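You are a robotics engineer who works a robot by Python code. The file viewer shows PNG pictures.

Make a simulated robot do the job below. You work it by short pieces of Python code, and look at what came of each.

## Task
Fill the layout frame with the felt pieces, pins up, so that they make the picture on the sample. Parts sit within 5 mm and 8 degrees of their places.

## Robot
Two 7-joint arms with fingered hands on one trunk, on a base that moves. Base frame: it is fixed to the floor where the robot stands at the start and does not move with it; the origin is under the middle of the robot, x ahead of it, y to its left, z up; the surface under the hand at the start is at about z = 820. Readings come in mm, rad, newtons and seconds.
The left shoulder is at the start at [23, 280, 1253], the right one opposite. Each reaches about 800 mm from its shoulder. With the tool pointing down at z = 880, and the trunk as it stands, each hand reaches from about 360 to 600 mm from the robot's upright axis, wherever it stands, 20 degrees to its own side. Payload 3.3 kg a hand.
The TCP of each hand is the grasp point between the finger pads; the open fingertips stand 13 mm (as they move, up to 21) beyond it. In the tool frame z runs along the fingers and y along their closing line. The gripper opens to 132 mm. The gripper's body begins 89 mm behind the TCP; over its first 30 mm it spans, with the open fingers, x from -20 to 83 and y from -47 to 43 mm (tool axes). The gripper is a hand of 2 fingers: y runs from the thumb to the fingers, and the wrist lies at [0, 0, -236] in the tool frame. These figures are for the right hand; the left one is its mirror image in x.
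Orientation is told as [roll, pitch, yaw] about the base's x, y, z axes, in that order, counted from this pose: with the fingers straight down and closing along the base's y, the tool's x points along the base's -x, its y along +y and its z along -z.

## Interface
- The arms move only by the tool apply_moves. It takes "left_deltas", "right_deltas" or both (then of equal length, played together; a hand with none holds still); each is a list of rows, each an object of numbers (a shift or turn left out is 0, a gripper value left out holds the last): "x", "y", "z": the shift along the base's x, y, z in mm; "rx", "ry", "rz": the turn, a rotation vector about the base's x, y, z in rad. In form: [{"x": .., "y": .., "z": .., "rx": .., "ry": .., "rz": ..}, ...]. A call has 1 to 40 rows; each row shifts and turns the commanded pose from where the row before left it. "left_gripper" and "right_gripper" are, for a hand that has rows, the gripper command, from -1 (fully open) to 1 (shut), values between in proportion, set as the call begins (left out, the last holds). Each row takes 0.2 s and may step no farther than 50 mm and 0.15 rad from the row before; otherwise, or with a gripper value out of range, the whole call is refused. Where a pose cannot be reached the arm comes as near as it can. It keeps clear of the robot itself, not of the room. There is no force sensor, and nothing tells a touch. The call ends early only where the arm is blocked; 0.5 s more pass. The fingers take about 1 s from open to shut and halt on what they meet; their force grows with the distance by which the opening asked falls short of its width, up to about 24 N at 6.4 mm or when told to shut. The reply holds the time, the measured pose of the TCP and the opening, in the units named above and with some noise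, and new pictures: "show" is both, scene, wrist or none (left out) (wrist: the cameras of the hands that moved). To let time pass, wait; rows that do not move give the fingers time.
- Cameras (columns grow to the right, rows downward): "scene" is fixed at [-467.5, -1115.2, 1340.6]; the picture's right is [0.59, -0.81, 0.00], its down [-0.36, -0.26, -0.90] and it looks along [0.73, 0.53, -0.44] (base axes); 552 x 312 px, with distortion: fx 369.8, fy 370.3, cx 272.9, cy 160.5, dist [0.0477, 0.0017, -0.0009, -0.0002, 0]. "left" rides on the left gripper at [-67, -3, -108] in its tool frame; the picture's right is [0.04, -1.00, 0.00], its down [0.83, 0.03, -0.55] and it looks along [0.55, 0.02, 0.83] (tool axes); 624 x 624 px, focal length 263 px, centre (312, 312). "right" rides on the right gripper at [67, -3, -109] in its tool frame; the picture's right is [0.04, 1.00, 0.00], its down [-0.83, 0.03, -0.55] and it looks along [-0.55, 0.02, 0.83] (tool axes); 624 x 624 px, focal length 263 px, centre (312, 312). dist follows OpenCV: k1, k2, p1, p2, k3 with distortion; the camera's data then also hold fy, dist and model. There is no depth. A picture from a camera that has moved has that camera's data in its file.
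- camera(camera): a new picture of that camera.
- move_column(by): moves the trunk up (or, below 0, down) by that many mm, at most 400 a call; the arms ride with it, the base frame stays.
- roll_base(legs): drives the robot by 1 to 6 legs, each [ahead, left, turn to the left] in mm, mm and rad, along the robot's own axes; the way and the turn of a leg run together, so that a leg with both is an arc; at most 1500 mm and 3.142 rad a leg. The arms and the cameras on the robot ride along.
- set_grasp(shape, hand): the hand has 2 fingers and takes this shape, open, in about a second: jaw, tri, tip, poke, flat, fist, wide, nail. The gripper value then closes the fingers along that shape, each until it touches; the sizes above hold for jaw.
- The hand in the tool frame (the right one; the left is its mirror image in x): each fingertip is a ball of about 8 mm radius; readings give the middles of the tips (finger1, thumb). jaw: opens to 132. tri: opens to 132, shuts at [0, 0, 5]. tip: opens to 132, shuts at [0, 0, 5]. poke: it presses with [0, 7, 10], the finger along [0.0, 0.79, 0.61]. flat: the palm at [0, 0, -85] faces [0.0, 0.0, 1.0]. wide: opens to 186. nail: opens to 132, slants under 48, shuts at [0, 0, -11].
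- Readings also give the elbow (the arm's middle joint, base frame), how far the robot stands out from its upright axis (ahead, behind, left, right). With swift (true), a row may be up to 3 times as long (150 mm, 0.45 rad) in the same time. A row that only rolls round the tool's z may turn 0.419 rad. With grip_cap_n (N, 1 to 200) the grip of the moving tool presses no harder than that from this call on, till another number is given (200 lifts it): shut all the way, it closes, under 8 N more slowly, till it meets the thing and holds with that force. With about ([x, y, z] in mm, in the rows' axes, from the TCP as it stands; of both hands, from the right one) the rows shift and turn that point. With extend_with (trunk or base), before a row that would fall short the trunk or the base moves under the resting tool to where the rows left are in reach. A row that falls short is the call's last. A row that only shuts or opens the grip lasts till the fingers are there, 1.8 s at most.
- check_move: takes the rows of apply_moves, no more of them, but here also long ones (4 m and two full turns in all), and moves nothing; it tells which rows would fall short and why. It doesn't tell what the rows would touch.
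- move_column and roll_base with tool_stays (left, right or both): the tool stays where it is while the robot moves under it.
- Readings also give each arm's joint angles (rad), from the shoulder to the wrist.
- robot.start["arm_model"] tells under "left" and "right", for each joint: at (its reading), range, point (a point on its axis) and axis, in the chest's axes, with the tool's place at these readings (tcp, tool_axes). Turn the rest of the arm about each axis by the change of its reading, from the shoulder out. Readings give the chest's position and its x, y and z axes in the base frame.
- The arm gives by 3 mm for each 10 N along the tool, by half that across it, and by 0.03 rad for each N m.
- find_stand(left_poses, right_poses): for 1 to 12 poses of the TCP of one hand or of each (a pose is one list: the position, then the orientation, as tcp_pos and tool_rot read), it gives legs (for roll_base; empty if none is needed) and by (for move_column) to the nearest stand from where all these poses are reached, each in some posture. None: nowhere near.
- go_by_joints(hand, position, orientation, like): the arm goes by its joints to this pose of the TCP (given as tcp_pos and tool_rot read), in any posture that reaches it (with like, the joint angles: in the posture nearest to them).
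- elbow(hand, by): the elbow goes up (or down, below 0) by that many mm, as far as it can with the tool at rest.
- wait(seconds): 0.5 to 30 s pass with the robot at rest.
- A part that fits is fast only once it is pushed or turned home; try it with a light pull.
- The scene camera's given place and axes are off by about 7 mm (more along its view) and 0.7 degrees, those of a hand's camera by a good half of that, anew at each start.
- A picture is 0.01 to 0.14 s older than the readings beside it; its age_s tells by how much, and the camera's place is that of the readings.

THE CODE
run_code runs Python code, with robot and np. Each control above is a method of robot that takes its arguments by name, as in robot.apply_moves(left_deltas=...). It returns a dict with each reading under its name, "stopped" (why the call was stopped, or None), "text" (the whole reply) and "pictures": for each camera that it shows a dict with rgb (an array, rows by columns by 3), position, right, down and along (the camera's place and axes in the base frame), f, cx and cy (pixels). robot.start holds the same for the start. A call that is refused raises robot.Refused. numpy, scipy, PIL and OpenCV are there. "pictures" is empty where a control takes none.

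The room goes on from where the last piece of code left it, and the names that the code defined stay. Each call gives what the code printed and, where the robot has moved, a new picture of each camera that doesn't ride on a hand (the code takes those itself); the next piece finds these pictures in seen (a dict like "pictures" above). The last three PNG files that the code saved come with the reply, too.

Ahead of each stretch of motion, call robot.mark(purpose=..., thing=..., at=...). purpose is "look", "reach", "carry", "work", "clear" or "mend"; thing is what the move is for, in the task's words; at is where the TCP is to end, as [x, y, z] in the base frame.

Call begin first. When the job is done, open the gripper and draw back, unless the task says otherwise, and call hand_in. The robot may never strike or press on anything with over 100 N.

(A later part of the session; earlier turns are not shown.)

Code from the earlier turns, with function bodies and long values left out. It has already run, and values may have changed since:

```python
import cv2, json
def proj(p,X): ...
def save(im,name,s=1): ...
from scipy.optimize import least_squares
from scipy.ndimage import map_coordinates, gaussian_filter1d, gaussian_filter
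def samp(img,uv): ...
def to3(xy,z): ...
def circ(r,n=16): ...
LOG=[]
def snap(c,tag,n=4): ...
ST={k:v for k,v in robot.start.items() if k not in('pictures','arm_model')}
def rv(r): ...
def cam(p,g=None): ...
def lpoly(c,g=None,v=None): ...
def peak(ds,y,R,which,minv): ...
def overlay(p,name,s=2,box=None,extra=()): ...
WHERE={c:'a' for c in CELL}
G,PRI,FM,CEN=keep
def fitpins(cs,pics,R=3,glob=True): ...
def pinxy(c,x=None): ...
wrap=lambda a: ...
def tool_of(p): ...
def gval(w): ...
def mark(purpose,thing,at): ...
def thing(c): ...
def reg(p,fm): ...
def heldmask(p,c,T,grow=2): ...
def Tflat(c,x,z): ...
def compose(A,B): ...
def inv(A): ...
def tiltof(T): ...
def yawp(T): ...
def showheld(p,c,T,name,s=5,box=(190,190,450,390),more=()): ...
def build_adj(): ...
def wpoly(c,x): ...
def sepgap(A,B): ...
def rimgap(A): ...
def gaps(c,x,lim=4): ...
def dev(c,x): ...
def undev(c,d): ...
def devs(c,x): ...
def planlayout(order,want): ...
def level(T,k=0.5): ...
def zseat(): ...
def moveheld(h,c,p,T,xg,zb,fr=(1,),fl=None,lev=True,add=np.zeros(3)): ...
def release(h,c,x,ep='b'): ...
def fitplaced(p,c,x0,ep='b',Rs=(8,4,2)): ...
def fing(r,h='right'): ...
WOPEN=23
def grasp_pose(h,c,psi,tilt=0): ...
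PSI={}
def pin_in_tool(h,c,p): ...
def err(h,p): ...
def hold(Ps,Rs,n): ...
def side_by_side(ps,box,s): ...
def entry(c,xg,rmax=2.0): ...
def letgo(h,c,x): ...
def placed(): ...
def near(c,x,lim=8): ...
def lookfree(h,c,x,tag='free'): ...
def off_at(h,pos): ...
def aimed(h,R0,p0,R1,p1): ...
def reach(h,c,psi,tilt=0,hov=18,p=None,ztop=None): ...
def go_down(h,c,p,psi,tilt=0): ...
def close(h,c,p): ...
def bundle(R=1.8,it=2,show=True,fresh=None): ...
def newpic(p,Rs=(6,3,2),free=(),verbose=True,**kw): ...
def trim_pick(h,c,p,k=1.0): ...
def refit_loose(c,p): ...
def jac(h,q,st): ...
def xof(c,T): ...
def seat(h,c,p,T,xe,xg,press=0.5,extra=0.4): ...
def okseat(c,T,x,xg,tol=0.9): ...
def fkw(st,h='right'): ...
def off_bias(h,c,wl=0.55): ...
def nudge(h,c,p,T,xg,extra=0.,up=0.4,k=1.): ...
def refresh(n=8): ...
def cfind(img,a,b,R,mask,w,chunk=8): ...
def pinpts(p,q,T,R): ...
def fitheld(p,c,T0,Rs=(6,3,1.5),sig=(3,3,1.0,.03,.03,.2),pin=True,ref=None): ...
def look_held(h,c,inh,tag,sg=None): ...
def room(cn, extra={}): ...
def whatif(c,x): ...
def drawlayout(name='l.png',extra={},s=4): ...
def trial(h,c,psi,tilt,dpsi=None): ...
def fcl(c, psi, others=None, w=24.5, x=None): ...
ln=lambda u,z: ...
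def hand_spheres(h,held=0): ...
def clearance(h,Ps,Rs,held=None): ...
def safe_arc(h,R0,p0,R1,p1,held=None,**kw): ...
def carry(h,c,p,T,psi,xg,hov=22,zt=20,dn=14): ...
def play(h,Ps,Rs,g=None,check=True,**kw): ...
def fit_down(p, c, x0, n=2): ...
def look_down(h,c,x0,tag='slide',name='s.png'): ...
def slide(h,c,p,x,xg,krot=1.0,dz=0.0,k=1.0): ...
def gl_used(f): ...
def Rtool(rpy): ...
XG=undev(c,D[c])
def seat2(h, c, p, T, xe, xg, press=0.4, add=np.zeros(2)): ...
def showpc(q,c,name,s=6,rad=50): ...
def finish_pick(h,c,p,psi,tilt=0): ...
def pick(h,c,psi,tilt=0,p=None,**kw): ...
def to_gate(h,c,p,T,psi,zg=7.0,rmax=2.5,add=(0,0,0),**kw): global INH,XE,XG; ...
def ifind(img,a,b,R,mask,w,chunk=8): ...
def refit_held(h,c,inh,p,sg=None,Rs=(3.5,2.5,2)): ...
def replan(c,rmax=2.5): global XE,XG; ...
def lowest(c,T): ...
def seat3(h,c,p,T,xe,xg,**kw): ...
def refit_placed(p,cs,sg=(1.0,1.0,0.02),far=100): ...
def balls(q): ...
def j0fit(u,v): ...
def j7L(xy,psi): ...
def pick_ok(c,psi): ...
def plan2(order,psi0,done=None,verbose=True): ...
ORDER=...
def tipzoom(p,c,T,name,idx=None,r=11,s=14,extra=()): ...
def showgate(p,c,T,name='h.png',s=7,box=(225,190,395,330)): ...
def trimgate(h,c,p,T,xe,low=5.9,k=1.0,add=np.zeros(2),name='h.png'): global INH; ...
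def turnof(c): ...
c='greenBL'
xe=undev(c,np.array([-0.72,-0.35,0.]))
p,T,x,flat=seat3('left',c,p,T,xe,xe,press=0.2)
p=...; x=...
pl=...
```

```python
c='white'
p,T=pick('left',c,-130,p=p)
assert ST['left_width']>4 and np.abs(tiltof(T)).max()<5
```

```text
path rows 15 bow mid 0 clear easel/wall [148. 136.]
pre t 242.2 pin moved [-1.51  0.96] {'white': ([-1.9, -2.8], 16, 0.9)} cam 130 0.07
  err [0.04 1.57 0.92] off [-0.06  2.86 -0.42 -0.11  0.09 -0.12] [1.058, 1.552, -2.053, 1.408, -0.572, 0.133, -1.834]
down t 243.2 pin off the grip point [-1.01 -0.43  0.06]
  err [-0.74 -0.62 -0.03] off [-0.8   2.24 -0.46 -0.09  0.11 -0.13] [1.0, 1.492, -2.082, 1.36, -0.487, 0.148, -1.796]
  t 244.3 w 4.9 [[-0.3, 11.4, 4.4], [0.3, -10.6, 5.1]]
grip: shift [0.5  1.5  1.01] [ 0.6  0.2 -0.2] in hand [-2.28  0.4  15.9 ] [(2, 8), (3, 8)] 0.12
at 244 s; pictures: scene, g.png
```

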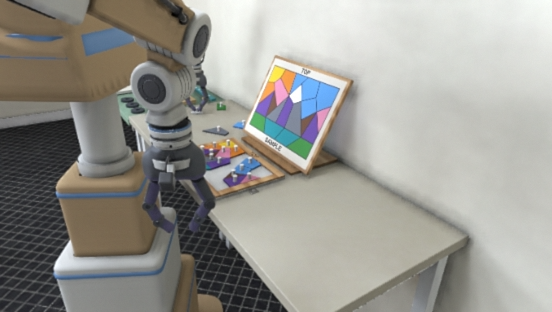

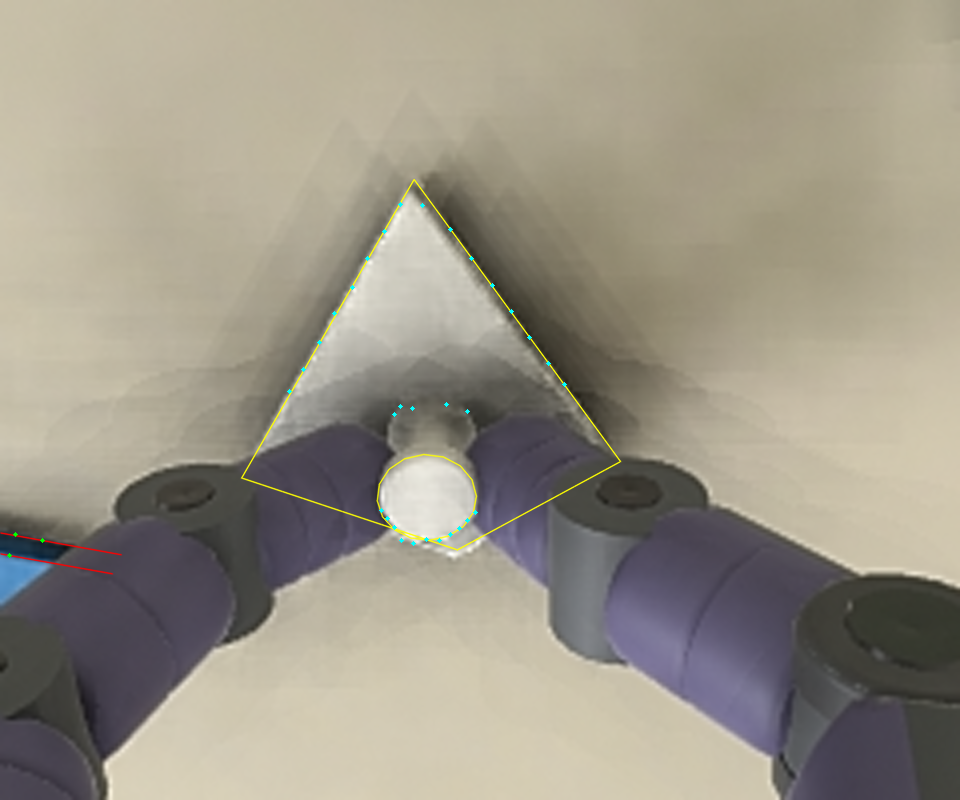

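```python
qs=[[q for q in LOG if q['tag']==t][-1] for t in ('down_white','grip_white','grip_greenBL')]
save(np.concatenate([q['rgb'][255:325,272:342] for q in qs],1),'f.png',7)
print(G['pin_white'],qs[2]['st']['left_fingertips'])
```

```text
[-1.271 -2.64 ] [[-0.3, 12.4, 5.6], [0.1, -11.8, 5.5]]
at 244 s; pictures: f.png
```

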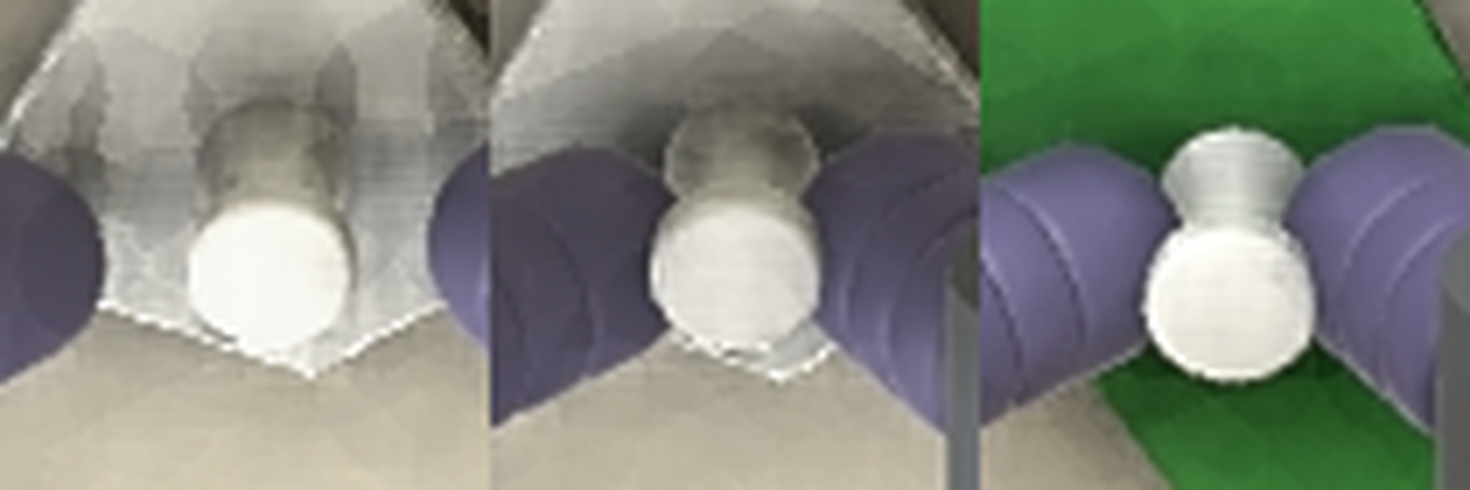

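```python
G['pin_white']=np.array([-0.25,-1.95]); PINFIX={'white'}
_fitpins=fitpins
def fitpins(cs,pics,R=3,glob=True):
    cs=[k for k in cs if k not in PINFIX]
    return _fitpins(cs,pics,R,glob) if cs else {}
for q in qs[:1]+[[q for q in LOG if q['tag']=='pre_white'][-1]]: showpc(q,c,'f_%s.png'%q['tag'][:3],6,50)
Ra,pa=tool_of(p); d=Ra@np.array([-2.1,0.3,0]); mark('mend',thing(c),pa+d)
play('left',np.array([pa,pa,pa,pa,pa+d,pa+d]),[Ra]*6,gval(WOPEN)); fing(ST,'left')
WHERE[c]='a'; G['a_'+c]=xof(c,T); PRI['a_'+c]=(G['a_'+c].copy(),np.array([2,2,.06]))
p=snap('left','down_'+c); reg(p,'narrow'); newpic(p,(5,2.5,1.5),free=['a_'+c],verbose=False); print(np.round(pin_in_tool('left',c,p),2)); err('left',p); showpc(p,c,'f.png',6,60)
```

```text
t 246.3 w 22.5 [[-0.4, 19.9, 5.0], [0.4, -20.0, 5.4]]
[-0.8   0.69 -0.87]
  err [-0.37 -0.81 -0.47] off [-1.56  1.42 -1.37 -0.13  0.08 -0.06] [0.997, 1.487, -2.084, 1.351, -0.483, 0.154, -1.794]
at 246 s; pictures: scene, f_dow.png, f_pre.png, f.png
```

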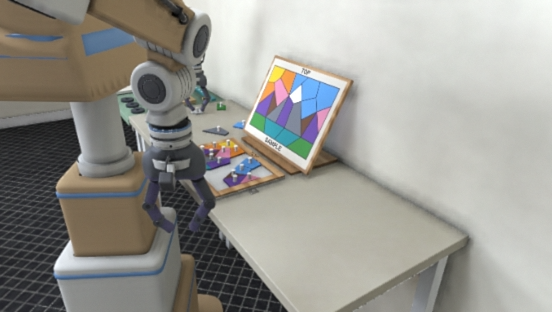

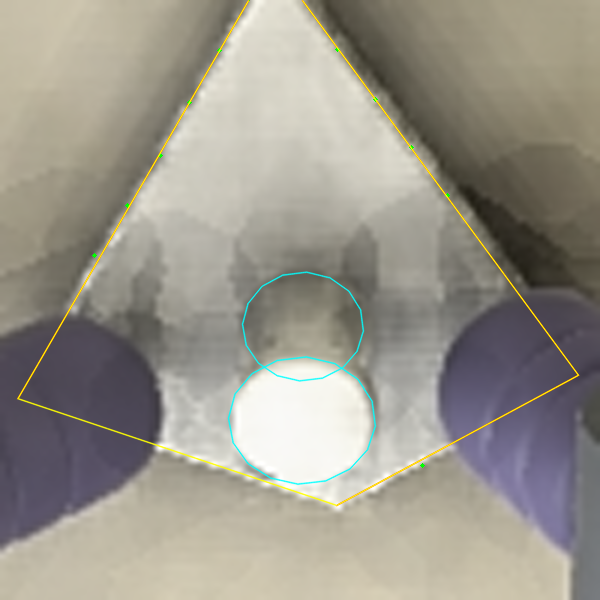

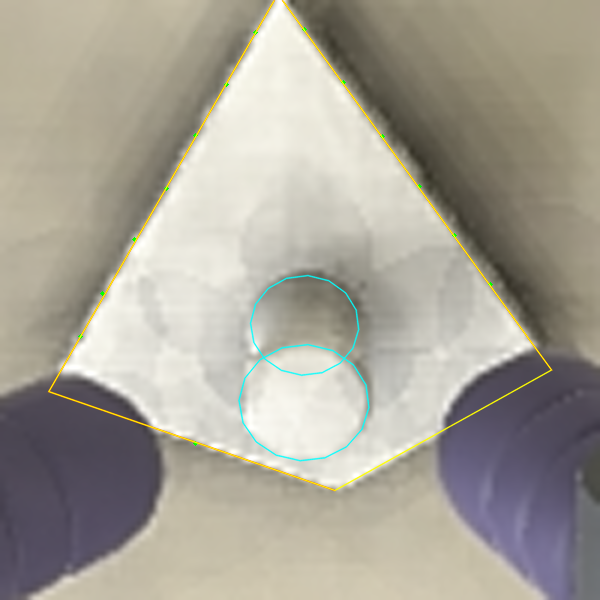

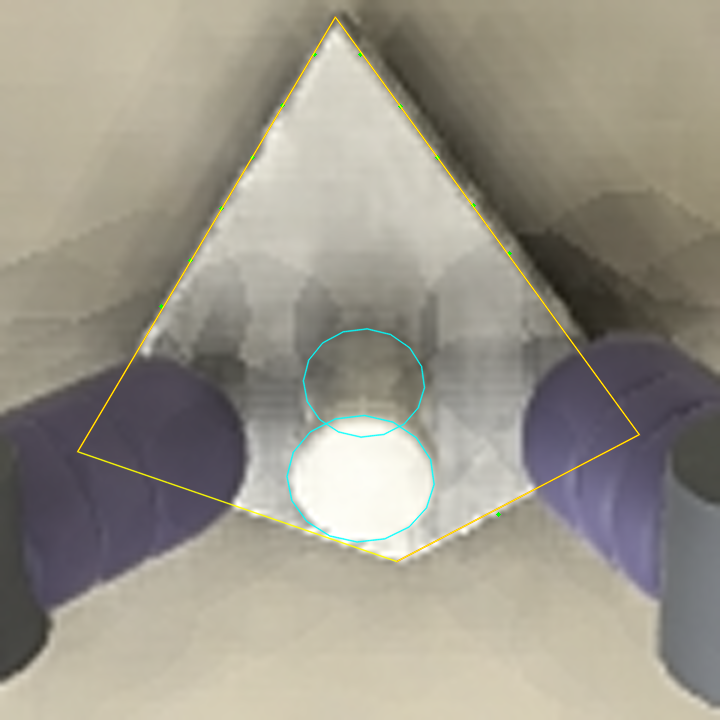

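```python
p,T=close('left',c,p); showheld(p,c,T,'g.png',7,(245,200,375,330))
```

```text
t 247.6 w 6.0 [[0.6, 10.8, 4.4], [0.0, -10.5, 4.9]]
grip: shift [ 0.73 -1.48  0.53] [-0.5 -1.2  1.9] in hand [-0.54 -0.97 15.9 ] [(2, 7), (3, 7)] 0.12
at 248 s; pictures: scene, g.png
```

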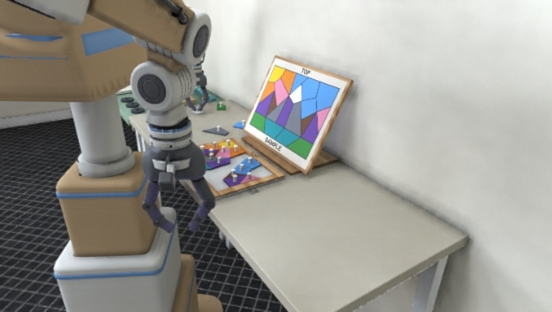

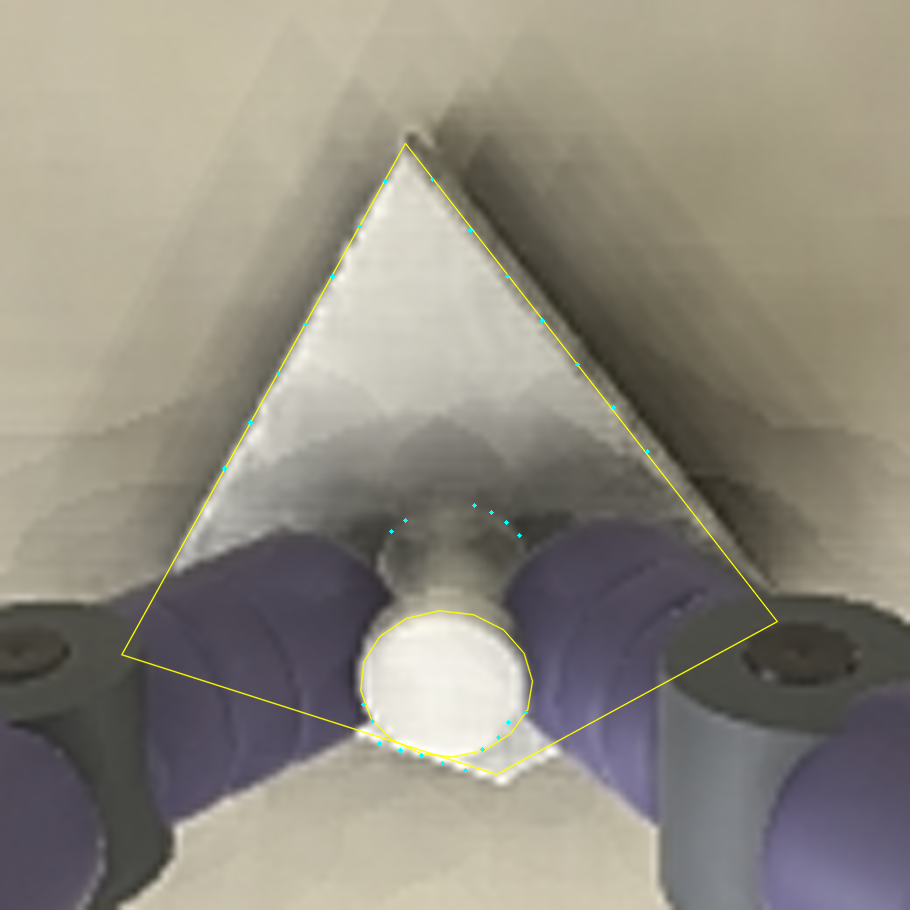

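```python
def fitwhite(p,T0,sig=(1.5,1.5,.6,.02,.02,.05),Rs=(3,2,1.5),c='white'):
    q=cam(p); img=p['rgb'].astype(np.float32); x=np.zeros(6); mkT=lambda x:(rv(x[3:])@T0[0],T0[1]+x[:3]); Lp=to3(lpoly(c)-G['pin_'+c],0)
    for R in Rs:
        T=mkT(x); f=lambda L:proj(q,L@T[0].T+T[1]); hull=cv2.convexHull(f(np.r_[to3(circ(5.6),0),to3(circ(6.1),17.1)]).astype(np.float32)); C=[]
        for i in range(4):
            a,b=Lp[i],Lp[(i+1)%4]; L=np.linalg.norm(b-a); e=(b-a)/L; n=np.array([e[1],-e[0],0])
            C+=[(a+e*t,e,n,0) for t in np.arange(1.5,L-1.4,1.5)]
        for a in np.linspace(0,2*np.pi,36,endpoint=False):
            n=np.array([np.cos(a),np.sin(a),0]); C.append((n*G['pr'][1]*.97+[0,0,G['ph'][0]],np.array([-n[1],n[0],0]),n,1))
        O=[]; ds=np.arange(-R-1,R+1.01,.25)
        for X,e,n,cap in C:
            u,ue,un=f(np.array([X,X+e,X+n])); t=(ue-u)/np.linalg.norm(ue-u); m=np.array([t[1],-t[0]]); m*=np.sign(m@(un-u))
            if not cap and cv2.pointPolygonTest(hull,tuple(map(float,u)),True)>-1.6: continue
            pr=sum(samp(img,u+k*t+ds[:,None]*m) for k in (-.7,0,.7))/3; ci=samp(img,(u-1.6*m)[None])[0]
            if ci.min()<(150 if cap else 105) or ci[2]-ci[1]>4: continue
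            d=peak(ds,-gaussian_filter1d(pr.mean(1),1.3,order=1,mode='nearest')*4,R,'max',14 if cap else 10)
            if d is not None: O.append((X,u+d*m,m,.6 if cap else 1.))
        PL,PU,PN,W=[np.array([o[k] for o in O]) for k in range(4)]
        res=lambda x:((proj(q,PL@mkT(x)[0].T+mkT(x)[1])-PU)*PN).sum(1)*W
        def full(x): r=res(x)/.45; return np.r_[np.sign(r)*np.sqrt(1.5*np.log1p(r*r/1.5)),x/np.array(sig)]
        x=least_squares(full,x,x_scale=[1,1,1,.02,.02,.02]).x
    p['heldobs']=PU; return mkT(x),dict(n=len(O),med=round(float(np.median(np.abs(res(x)))),2),dx=x,edges=[])
T,info=fitwhite(p,T); p['T']=T; print(info,np.round(compose(inv(tool_of(p)),T)[1],2),tiltof(T)); showheld(p,c,T,'g.png',7,(245,200,375,330))
_fitheld=fitheld
def fitheld(p,c,T0,Rs=(6,3,1.5),sig=(3,3,1.0,.03,.03,.2),pin=True,ref=None,fd=None):
    return fitwhite(p,T0,sig) if c=='white' else _fitheld(p,c,T0,Rs,sig,pin,ref,fd)
```

```text
{'n': 82, 'med': 0.17, 'dx': array([ 0.05 ,  0.008,  0.814, -0.025,  0.001,  0.   ]), 'edges': []} [-0.58 -0.99 15.09] [-1.883 -1.121]
at 248 s; pictures: g.png
```

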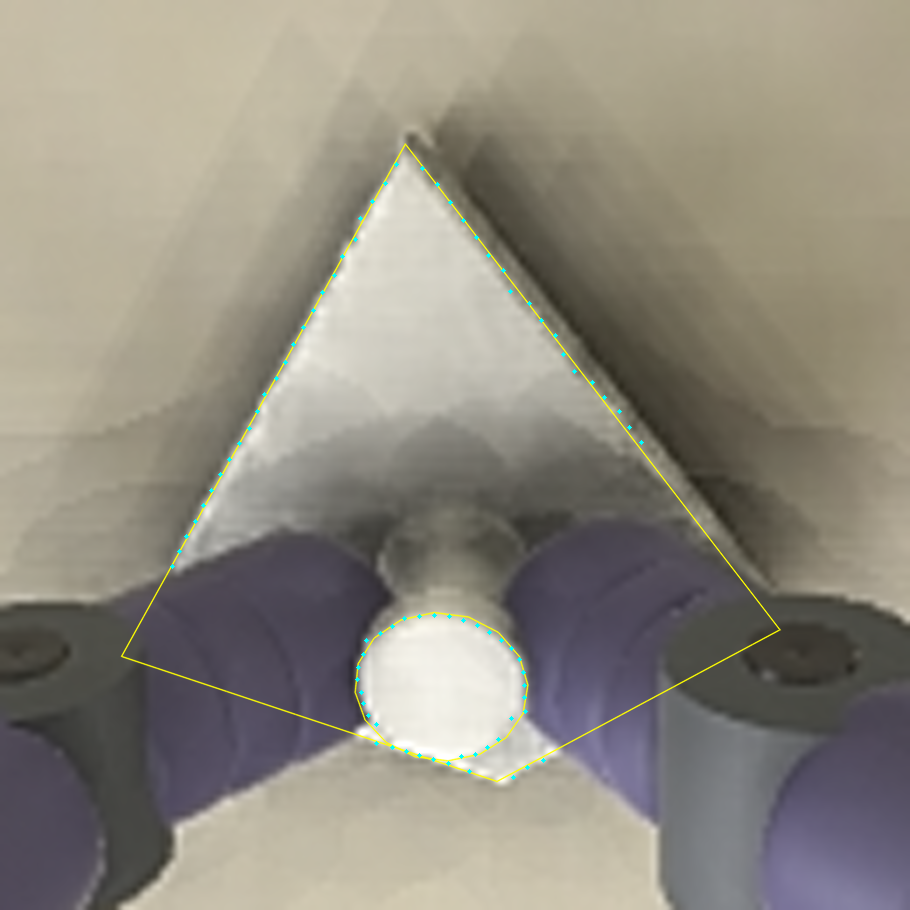

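```python
p,T,x=to_gate('left',c,p,T,-130+turnof(c),zg=7.2)
showgate(p,c,T,'h.png',7,(220,180,400,350))
```

```text
aim [-0.83 -0.29  0.03] {'grayLf': 3.6, 'purpleC': 1.66, 'pinkLf': 0.84, 'blueMid': 2.86, 'blueTop': 1.26, 'orangeTop': 1.86} entry [-1.42  0.51  0.03] 1.28
  path rows 17 bow mid 0 clear easel/wall [ 72. 138.]
hover_white t 252.2 w 4.0 dev [-3.45  2.86  1.81] bottom 19.8..23.2 tilt [-4.2 -0.8] gaps {'purpleC': 2.87, 'pinkLf': 1.78, 'blueTop': 1.48, 'orangeTop': -0.09} | slip [ 1.22 -1.17  0.39] [-1.9 -1.7  1.8] fit 83 0.16 cam 358 0.22
  err [ 1.73  2.23 -0.65] off [ 1.32  2.49 -1.4  -0.17  0.17  0.14] [1.26, 0.349, -1.925, 1.674, -1.124, -0.337, -1.36]
  cmd [ -2.82  -0.96 -14.55] [ 0.   -0.   -1.79]
gate_white t 253.4 w 4.0 dev [-1.72 -1.72  0.56] bottom 6.4..8.5 tilt [-2.4  0.3] gaps {'grayLf': 1.74, 'purpleC': -0.2, 'pinkLf': 0.68, 'blueMid': 2.26, 'blueTop': 3.03, 'orangeTop': 2.05} | slip [-0.71  0.95  0.02] [1.6 0.9 0.5] fit 86 0.15 cam 357 0.21
  err [-1.26  0.07  0.36] off [ 0.06  2.56 -1.04  0.04  0.24  0.15] [1.23, 0.323, -1.943, 1.623, -1.093, -0.344, -1.414]
  moved {'blueMid': [0.26, -2.23, 0.2], 'blueTop': [0.73, -1.4, 0.78], 'orangeTop': [-0.41, -0.5, -0.85]}
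at 253 s; pictures: scene, h.png
```

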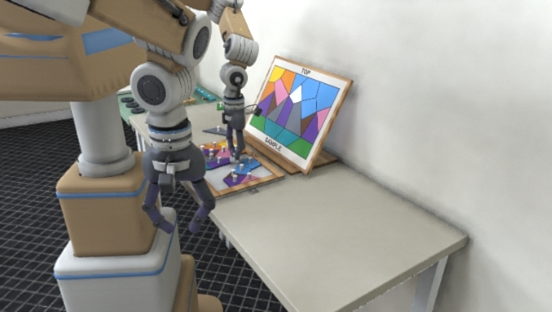

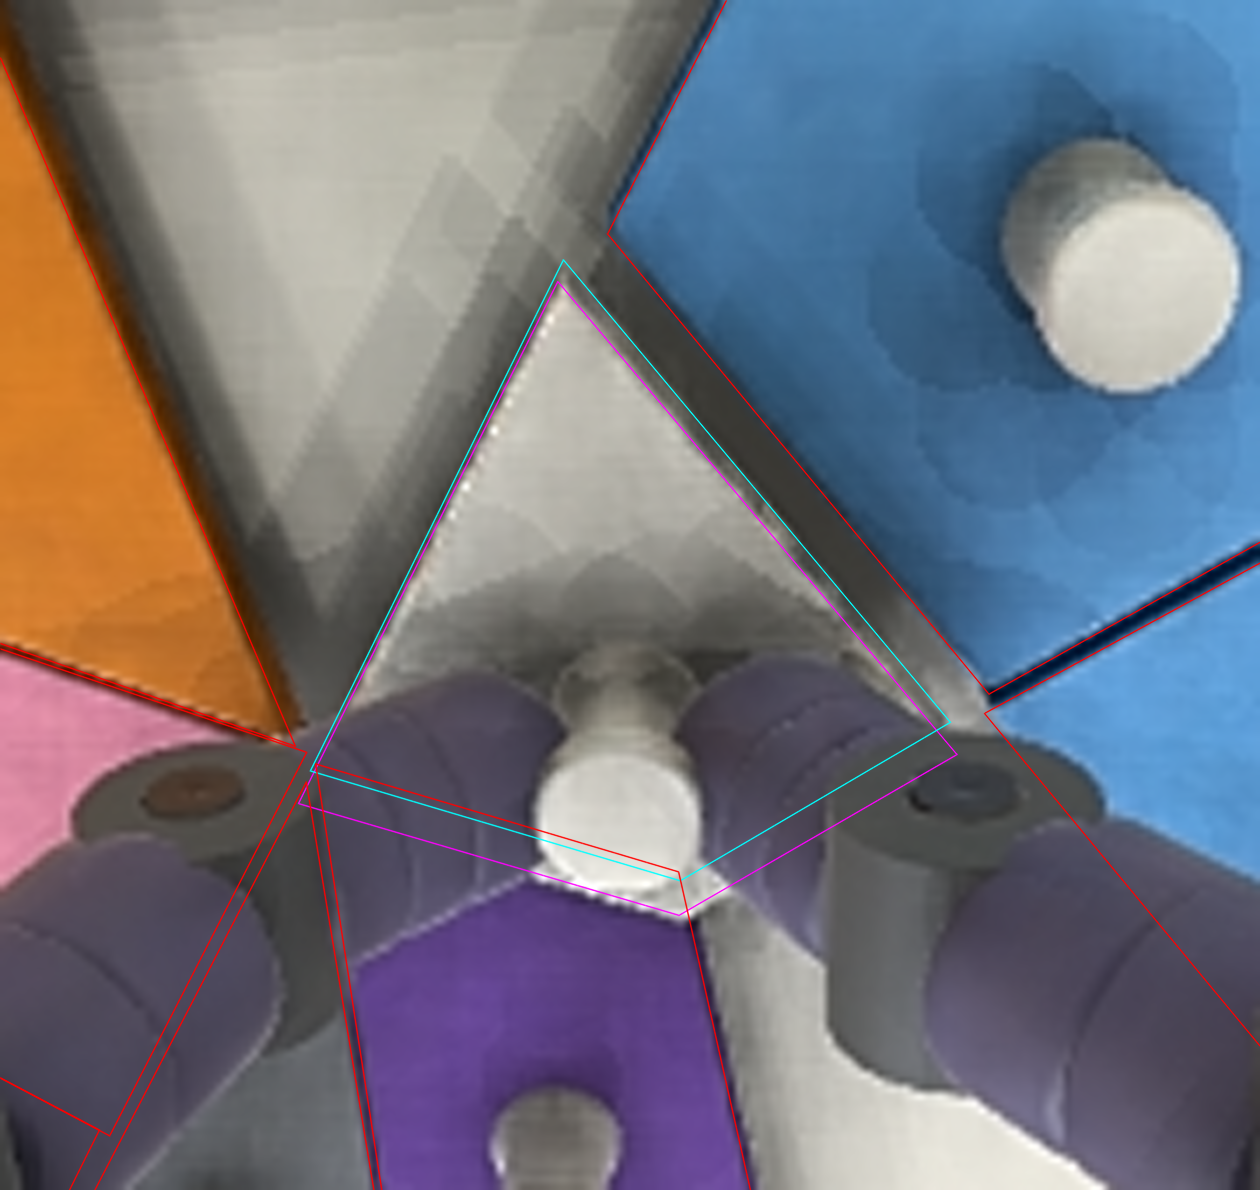

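```python
replan(c)
xe=undev(c,np.array([-0.85,0.05,0.003])); print(gaps(c,xe))
p,T,x=seat2('left',c,p,T,xe,XG,press=0.3)
showgate(p,c,T,'h.png',7,(220,180,400,350))
```

```text
aim [-0.54 -0.34  0.04] {'grayLf': 3.68, 'purpleC': 1.73, 'pinkLf': 0.93, 'blueMid': 3.26, 'blueTop': 1.25, 'orangeTop': 1.89} entry [-0.98  0.27  0.04] 1.26 {'white': 1.24, 'blueTri': 1.13, 'grayC': 1.12, 'tealBR': 0.89, 'greenBR': 0.55, 'blueTR': 0.85}
{'grayLf': 3.85, 'purpleC': 1.91, 'pinkLf': 1.08, 'blueMid': 3.79, 'blueTop': 1.34, 'orangeTop': 1.66}
  cmd [ 0.88 -1.57 -7.87]
seat_white t 254.5 w 4.1 dev [-0.47  0.98  0.7 ] bottom 0.1..0.4 tilt [-0.3  0.3] gaps {'purpleC': 2.72, 'pinkLf': 1.9, 'blueTop': 0.73, 'orangeTop': 2.21} | slip [-0.64  0.47 -0.42] [ 2.1 -0.   0.7] fit 83 0.2 cam 344 0.21
  err [ 1.83 -1.05  0.92] off [ 1.79  1.31 -0.11  0.16  0.2   0.1 ] [1.22, 0.314, -1.95, 1.581, -1.073, -0.335, -1.454]
at 255 s; pictures: scene, h.png
```

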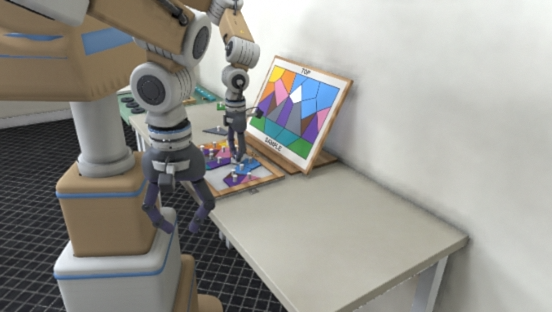

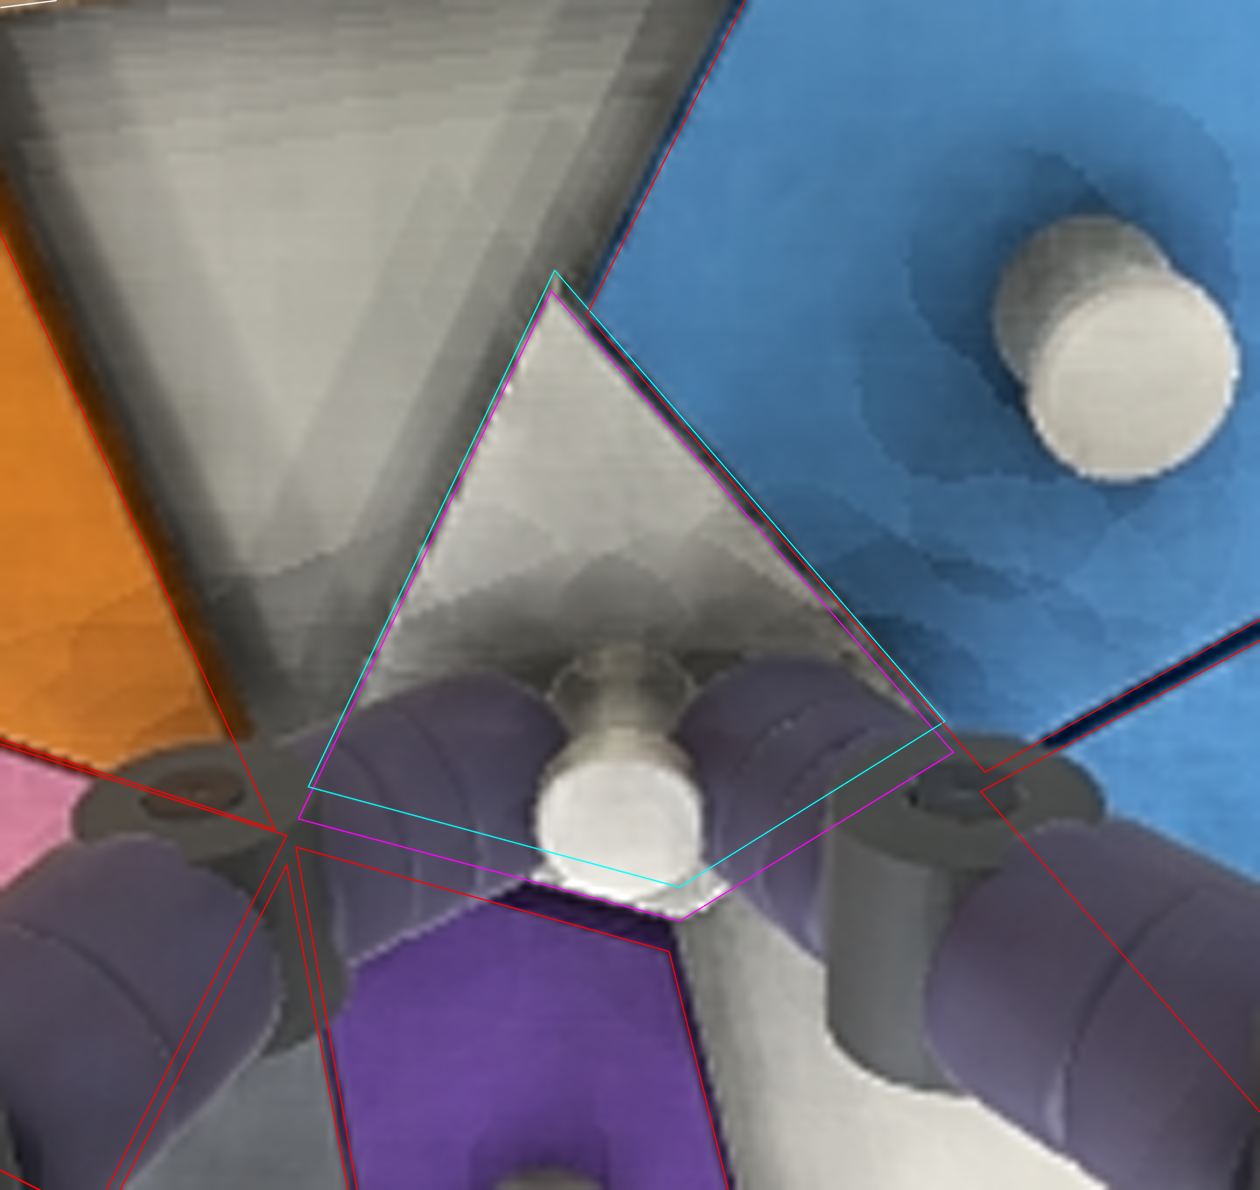

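```python
refit_placed(p,placed())
print(room('blueTri',{'white':x}),room('blueTri',{'white':XG}),room('grayC',{'white':x}),room('blueTR'),sep='\n')
```

```text
(array([-0.72,  0.9 , -0.  ]), {'rim': 0.78, 'grayLf': 2.37, 'purpleC': 3.63, 'pinkLf': 2.76, 'blueTop': 3.55, 'orangeTop': 0.78})
(array([-0.26,  0.51, -0.  ]), {'rim': 1.16, 'grayLf': 2.42, 'purpleC': 3.48, 'pinkLf': 2.63, 'blueTop': 2.96, 'orangeTop': 1.16})
(array([ 11.44, -32.02,   0.85]), {})
(array([0.56, 0.59, 0.  ]), {'rim': 1.09, 'brownRt': 3.15, 'purpleRt': 3.49, 'pinkRt': 1.28, 'blueMid': 2.94, 'blueTop': 1.09})
at 255 s; pictures: none, as the robot has not moved
```

```python
def slidew(h,c,p,T,xg,k=.85):
    Ra,pa=tool_of(p); x=xof(c,T); a=wrap(xg[2]-x[2])*k; d=np.r_[(pinxy(c,xg)-pinxy(c,x))*k,0.1]; Rb=rv(np.array([0,0,a]))@Ra; print('  slide',np.round(d,2),round(np.degrees(a),2))
    mark('carry',thing(c),pa+d); play(h,np.array([pa,pa+d*.6,pa+d,pa+d]),[Ra,rv(np.array([0,0,a*.6]))@Ra,Rb,Rb])
    return look_held(h,c,compose(inv((Ra,pa)),T),'slide',sg=(1,1,.3,.02,.02,.04))
p,T,x=slidew('left',c,p,T,undev(c,np.array([-0.3,-0.5,0.])))
print(room('blueTri',{'white':x})); showgate(p,c,T,'h.png',7,(220,180,400,350))
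```

```text
slide [-1.22  0.34  0.1 ] -0.6
slide_white t 255.2 w 4.6 dev [-0.46  0.62  0.43] bottom 0.0..0.1 tilt [-0.   0.1] gaps {'purpleC': 2.49, 'pinkLf': 1.68, 'blueTop': 0.88, 'orangeTop': 2.06} | slip [ 0.37  0.01 -0.05] [ 0.3 -0.   0.2] fit 83 0.14 cam 350 0.2
  err [ 0.47 -0.2  -0.19] off [ 2.26  1.1  -0.3   0.12  0.03  0.23] [1.22, 0.311, -1.951, 1.585, -1.075, -0.34, -1.456]
(array([-0.57,  0.76, -0.02]), {'rim': 0.91, 'grayLf': 2.18, 'purpleC': 3.57, 'pinkLf': 2.7, 'blueTop': 3.34, 'orangeTop': 0.91})
at 255 s; pictures: scene, h.png
```

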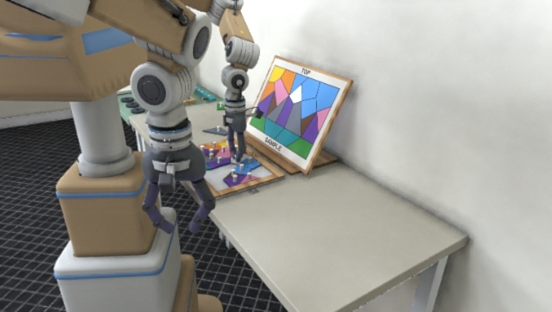

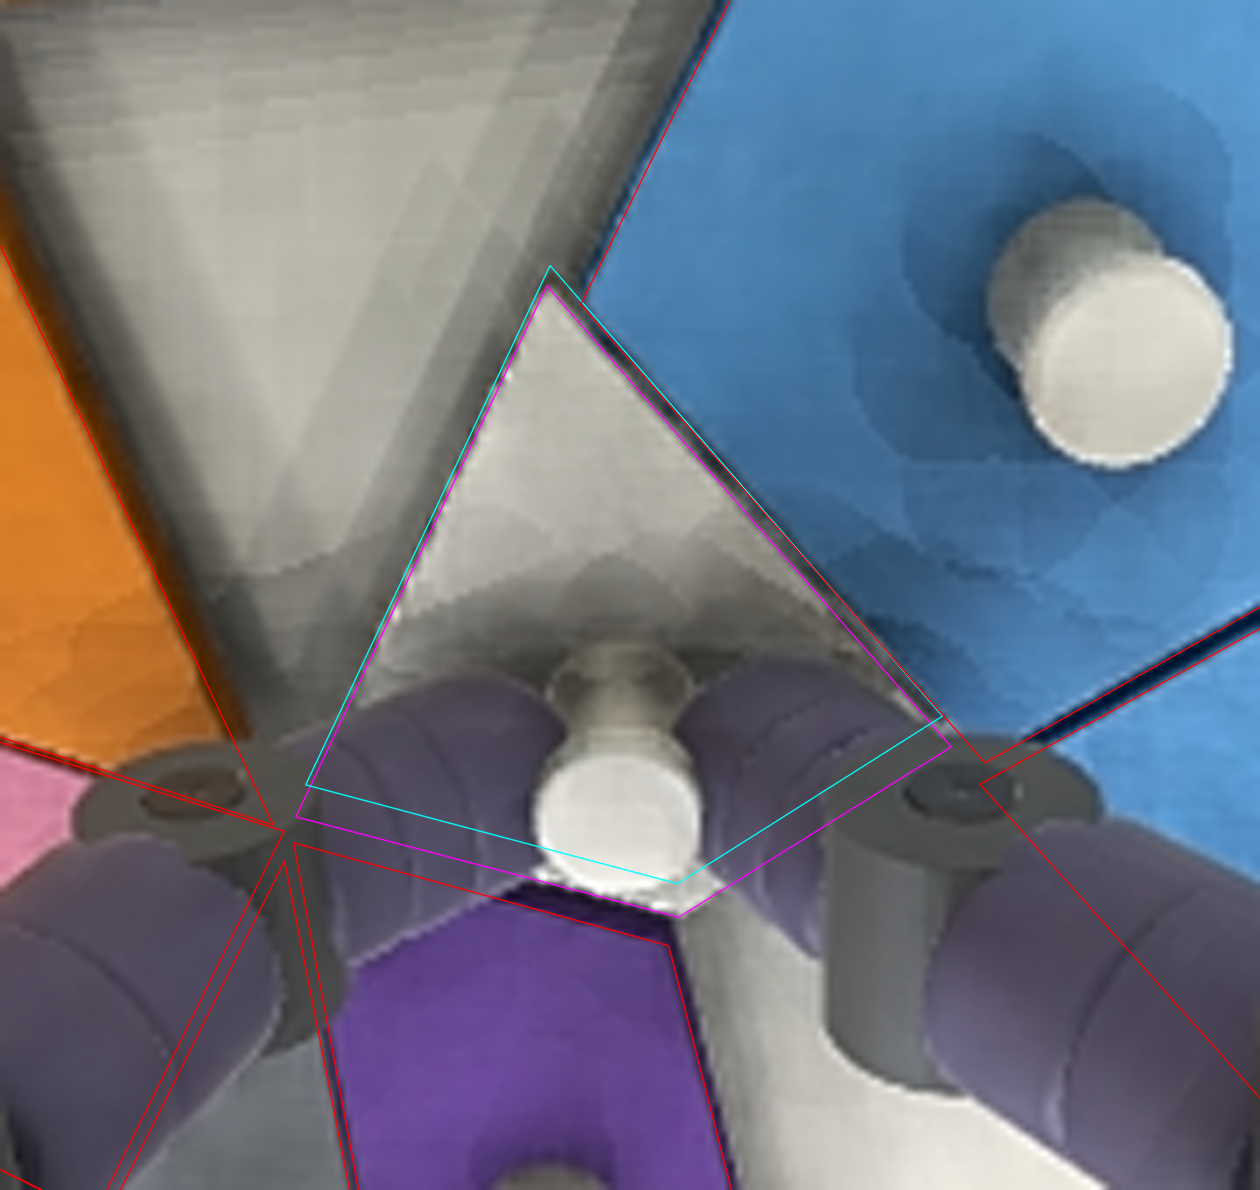

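```python
p,T,x=slidew('left',c,p,T,undev(c,np.array([-0.25,-0.5,0.])),k=1.0)
print(room('blueTri',{'white':x}))
p,x=letgo('left',c,x); print(room('blueTri'))
Tw,info=fitwhite(p,Tflat(c,x,zseat()),sig=(1.5,1.5,.02,.001,.001,.05)); print(devs(c,xof(c,Tw)),info)
showgate(p,c,Tw,'h.png',7,(220,180,400,350))
```

```text
slide [-1.12  0.22  0.1 ] -0.43
slide_white t 255.9 w 4.7 dev [-0.05 -0.06  0.24] bottom -0.0..0.1 tilt [-0.1  0.1] gaps {'purpleC': 2.12, 'pinkLf': 1.34, 'blueMid': 3.47, 'blueTop': 0.84, 'orangeTop': 2.34} | slip [0.15 0.02 0.05] [-0.1  0.2  0.3] fit 85 0.13 cam 352 0.2
  err [ 0.13 -0.38 -0.16] off [ 2.39  0.72 -0.46  0.13 -0.19  0.17] [1.22, 0.305, -1.955, 1.587, -1.077, -0.344, -1.456]
(array([-0.19,  0.45, -0.  ]), {'rim': 1.23, 'grayLf': 2.48, 'purpleC': 3.45, 'pinkLf': 2.61, 'blueTop': 2.86, 'orangeTop': 1.23})
  t 257.2 w 28.1 [[-0.4, 18.7, 3.5], [0.4, -21.1, 4.4]]
  moved {'blueMid': [0.72, -2.47, 0.57]}
free t 257.2 w 28.1 dev [-0.59  0.1  -0.05] [-0.58  0.11 -0.17] gaps {'purpleC': 2.2, 'pinkLf': 1.39, 'blueTop': 1.33, 'orangeTop': 1.99} fit 94 0.18 cam 361 0.21
(array([-0.33,  0.6 , -0.  ]), {'rim': 1.08, 'grayLf': 2.36, 'purpleC': 3.52, 'pinkLf': 2.67, 'white': 1.08, 'blueTop': 3.11, 'orangeTop': 1.08})
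[-0.55  0.13 -0.07] {'n': 95, 'med': 0.2, 'dx': array([ 0.003, -0.038, -0.001,  0.   ,  0.   ,  0.002]), 'edges': []}
at 257 s; pictures: scene, h.png
```

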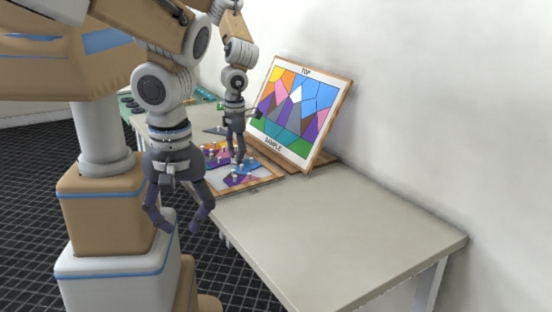

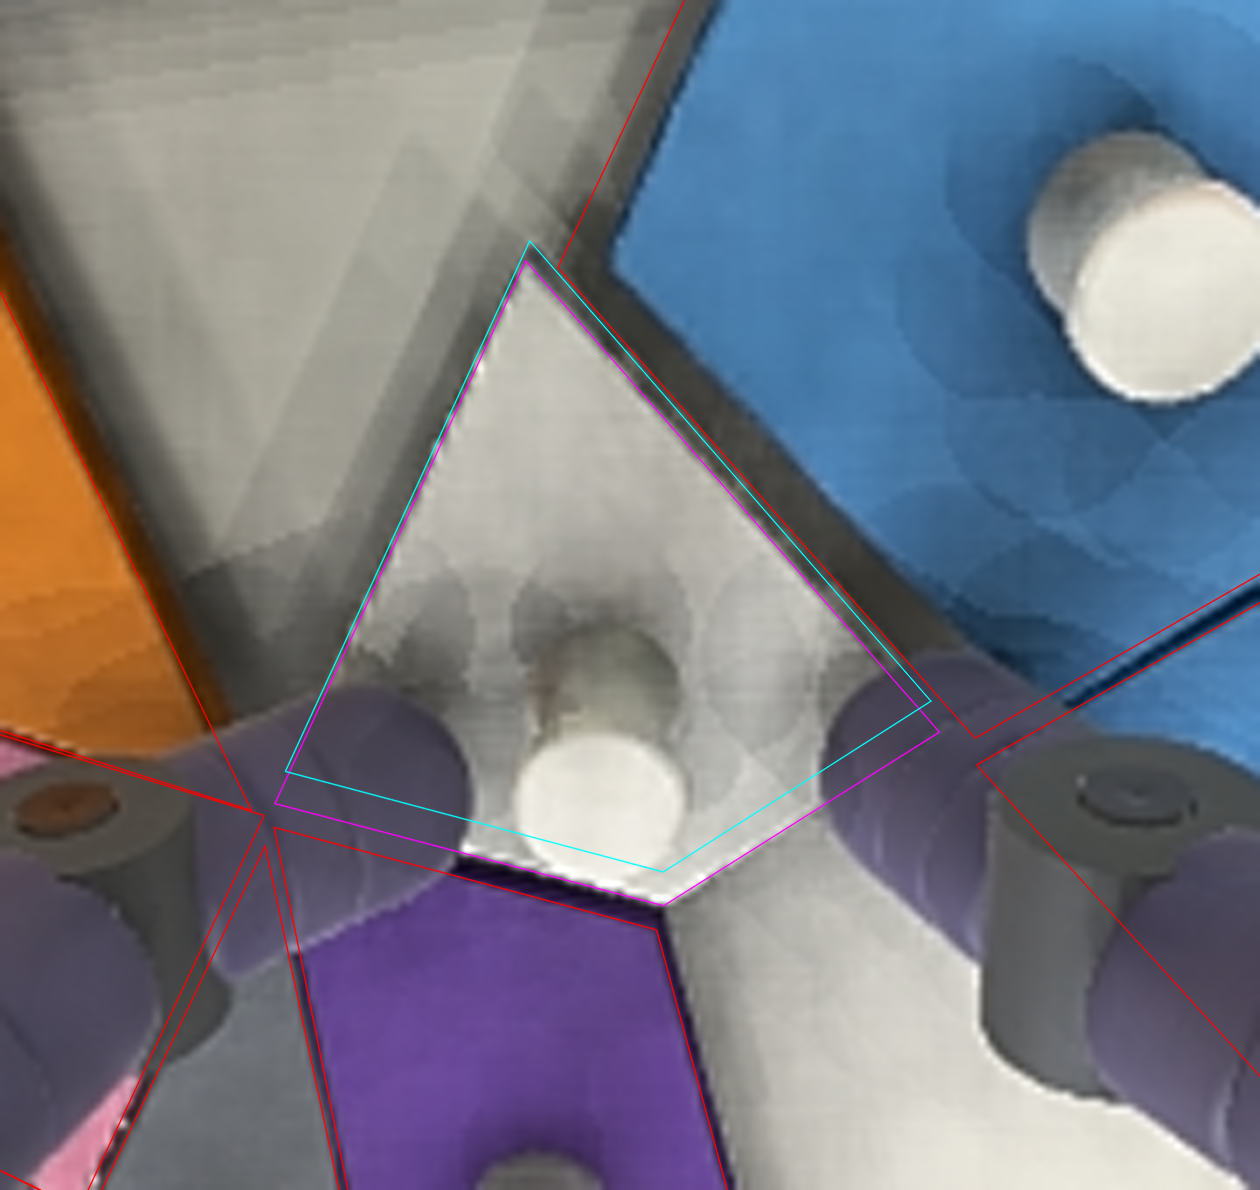

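```python
overlay(p,'f.png',4,(230,60,560,380))
print(tool_of(p)[1][2]-zseat(),ST['left_fingertips'])
for q in LOG:
    if q['tag'].startswith('free_') and 'id' in q: print(q['tag'],round(tool_of(q)[1][2]-zseat(),1),q['st'][q['cam']+'_fingertips'])
```

```text
13.920191886792736 [[-0.4, 18.7, 3.5], [0.4, -21.1, 4.4]]
free_purpleRt 15.7 [[-0.1, 7.8, 1.2], [-0.3, -16.4, 1.8]]
free_purpleRt 16.4 [[0.3, 21.2, 5.4], [-0.7, -20.7, 4.4]]
free_purpleRt 16.0 [[-0.2, 19.2, 5.3], [-0.5, -25.1, 3.8]]
free_pinkRt 15.6 [[0.7, 23.3, 4.8], [-0.1, -24.5, 3.4]]
free_brownRt 15.6 [[0.0, 22.6, 6.2], [-0.9, -21.7, 4.2]]
free_blueMid 16.3 [[0.2, 19.1, 5.4], [-0.2, -21.4, 5.8]]
free_blueTop 17.3 [[0.2, 19.4, 4.7], [0.2, -20.0, 4.7]]
free_tealBL 16.7 [[-0.5, 20.4, 5.5], [-0.4, -19.9, 5.5]]
free_purpleC 16.1 [[0.2, 19.0, 5.3], [-0.2, -20.5, 4.0]]
free_grayLf 16.1 [[0.2, 20.1, 5.1], [0.2, -21.3, 3.9]]
free_brownLf 16.6 [[0.2, 18.7, 5.2], [0.2, -19.9, 5.4]]
free_pinkLf 16.8 [[0.1, 20.5, 5.0], [-0.2, -20.1, 5.2]]
free_orangeTop 15.3 [[-0.1, 17.2, 3.6], [0.0, -19.8, 4.3]]
free_orangeLf 14.5 [[0.9, 22.9, 5.7], [-0.3, -21.8, 4.0]]
free_yellow 18.1 [[-0.3, 18.8, 5.4], [0.0, -19.4, 5.5]]
free_purpleLf 17.6 [[0.0, 19.7, 5.7], [-0.3, -20.8, 4.6]]
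free_greenBL 15.8 [[-0.1, 19.7, 5.1], [0.2, -19.3, 4.9]]
free_white 13.9 [[-0.4, 18.7, 3.5], [0.4, -21.1, 4.4]]
at 257 s; pictures: f.png
```

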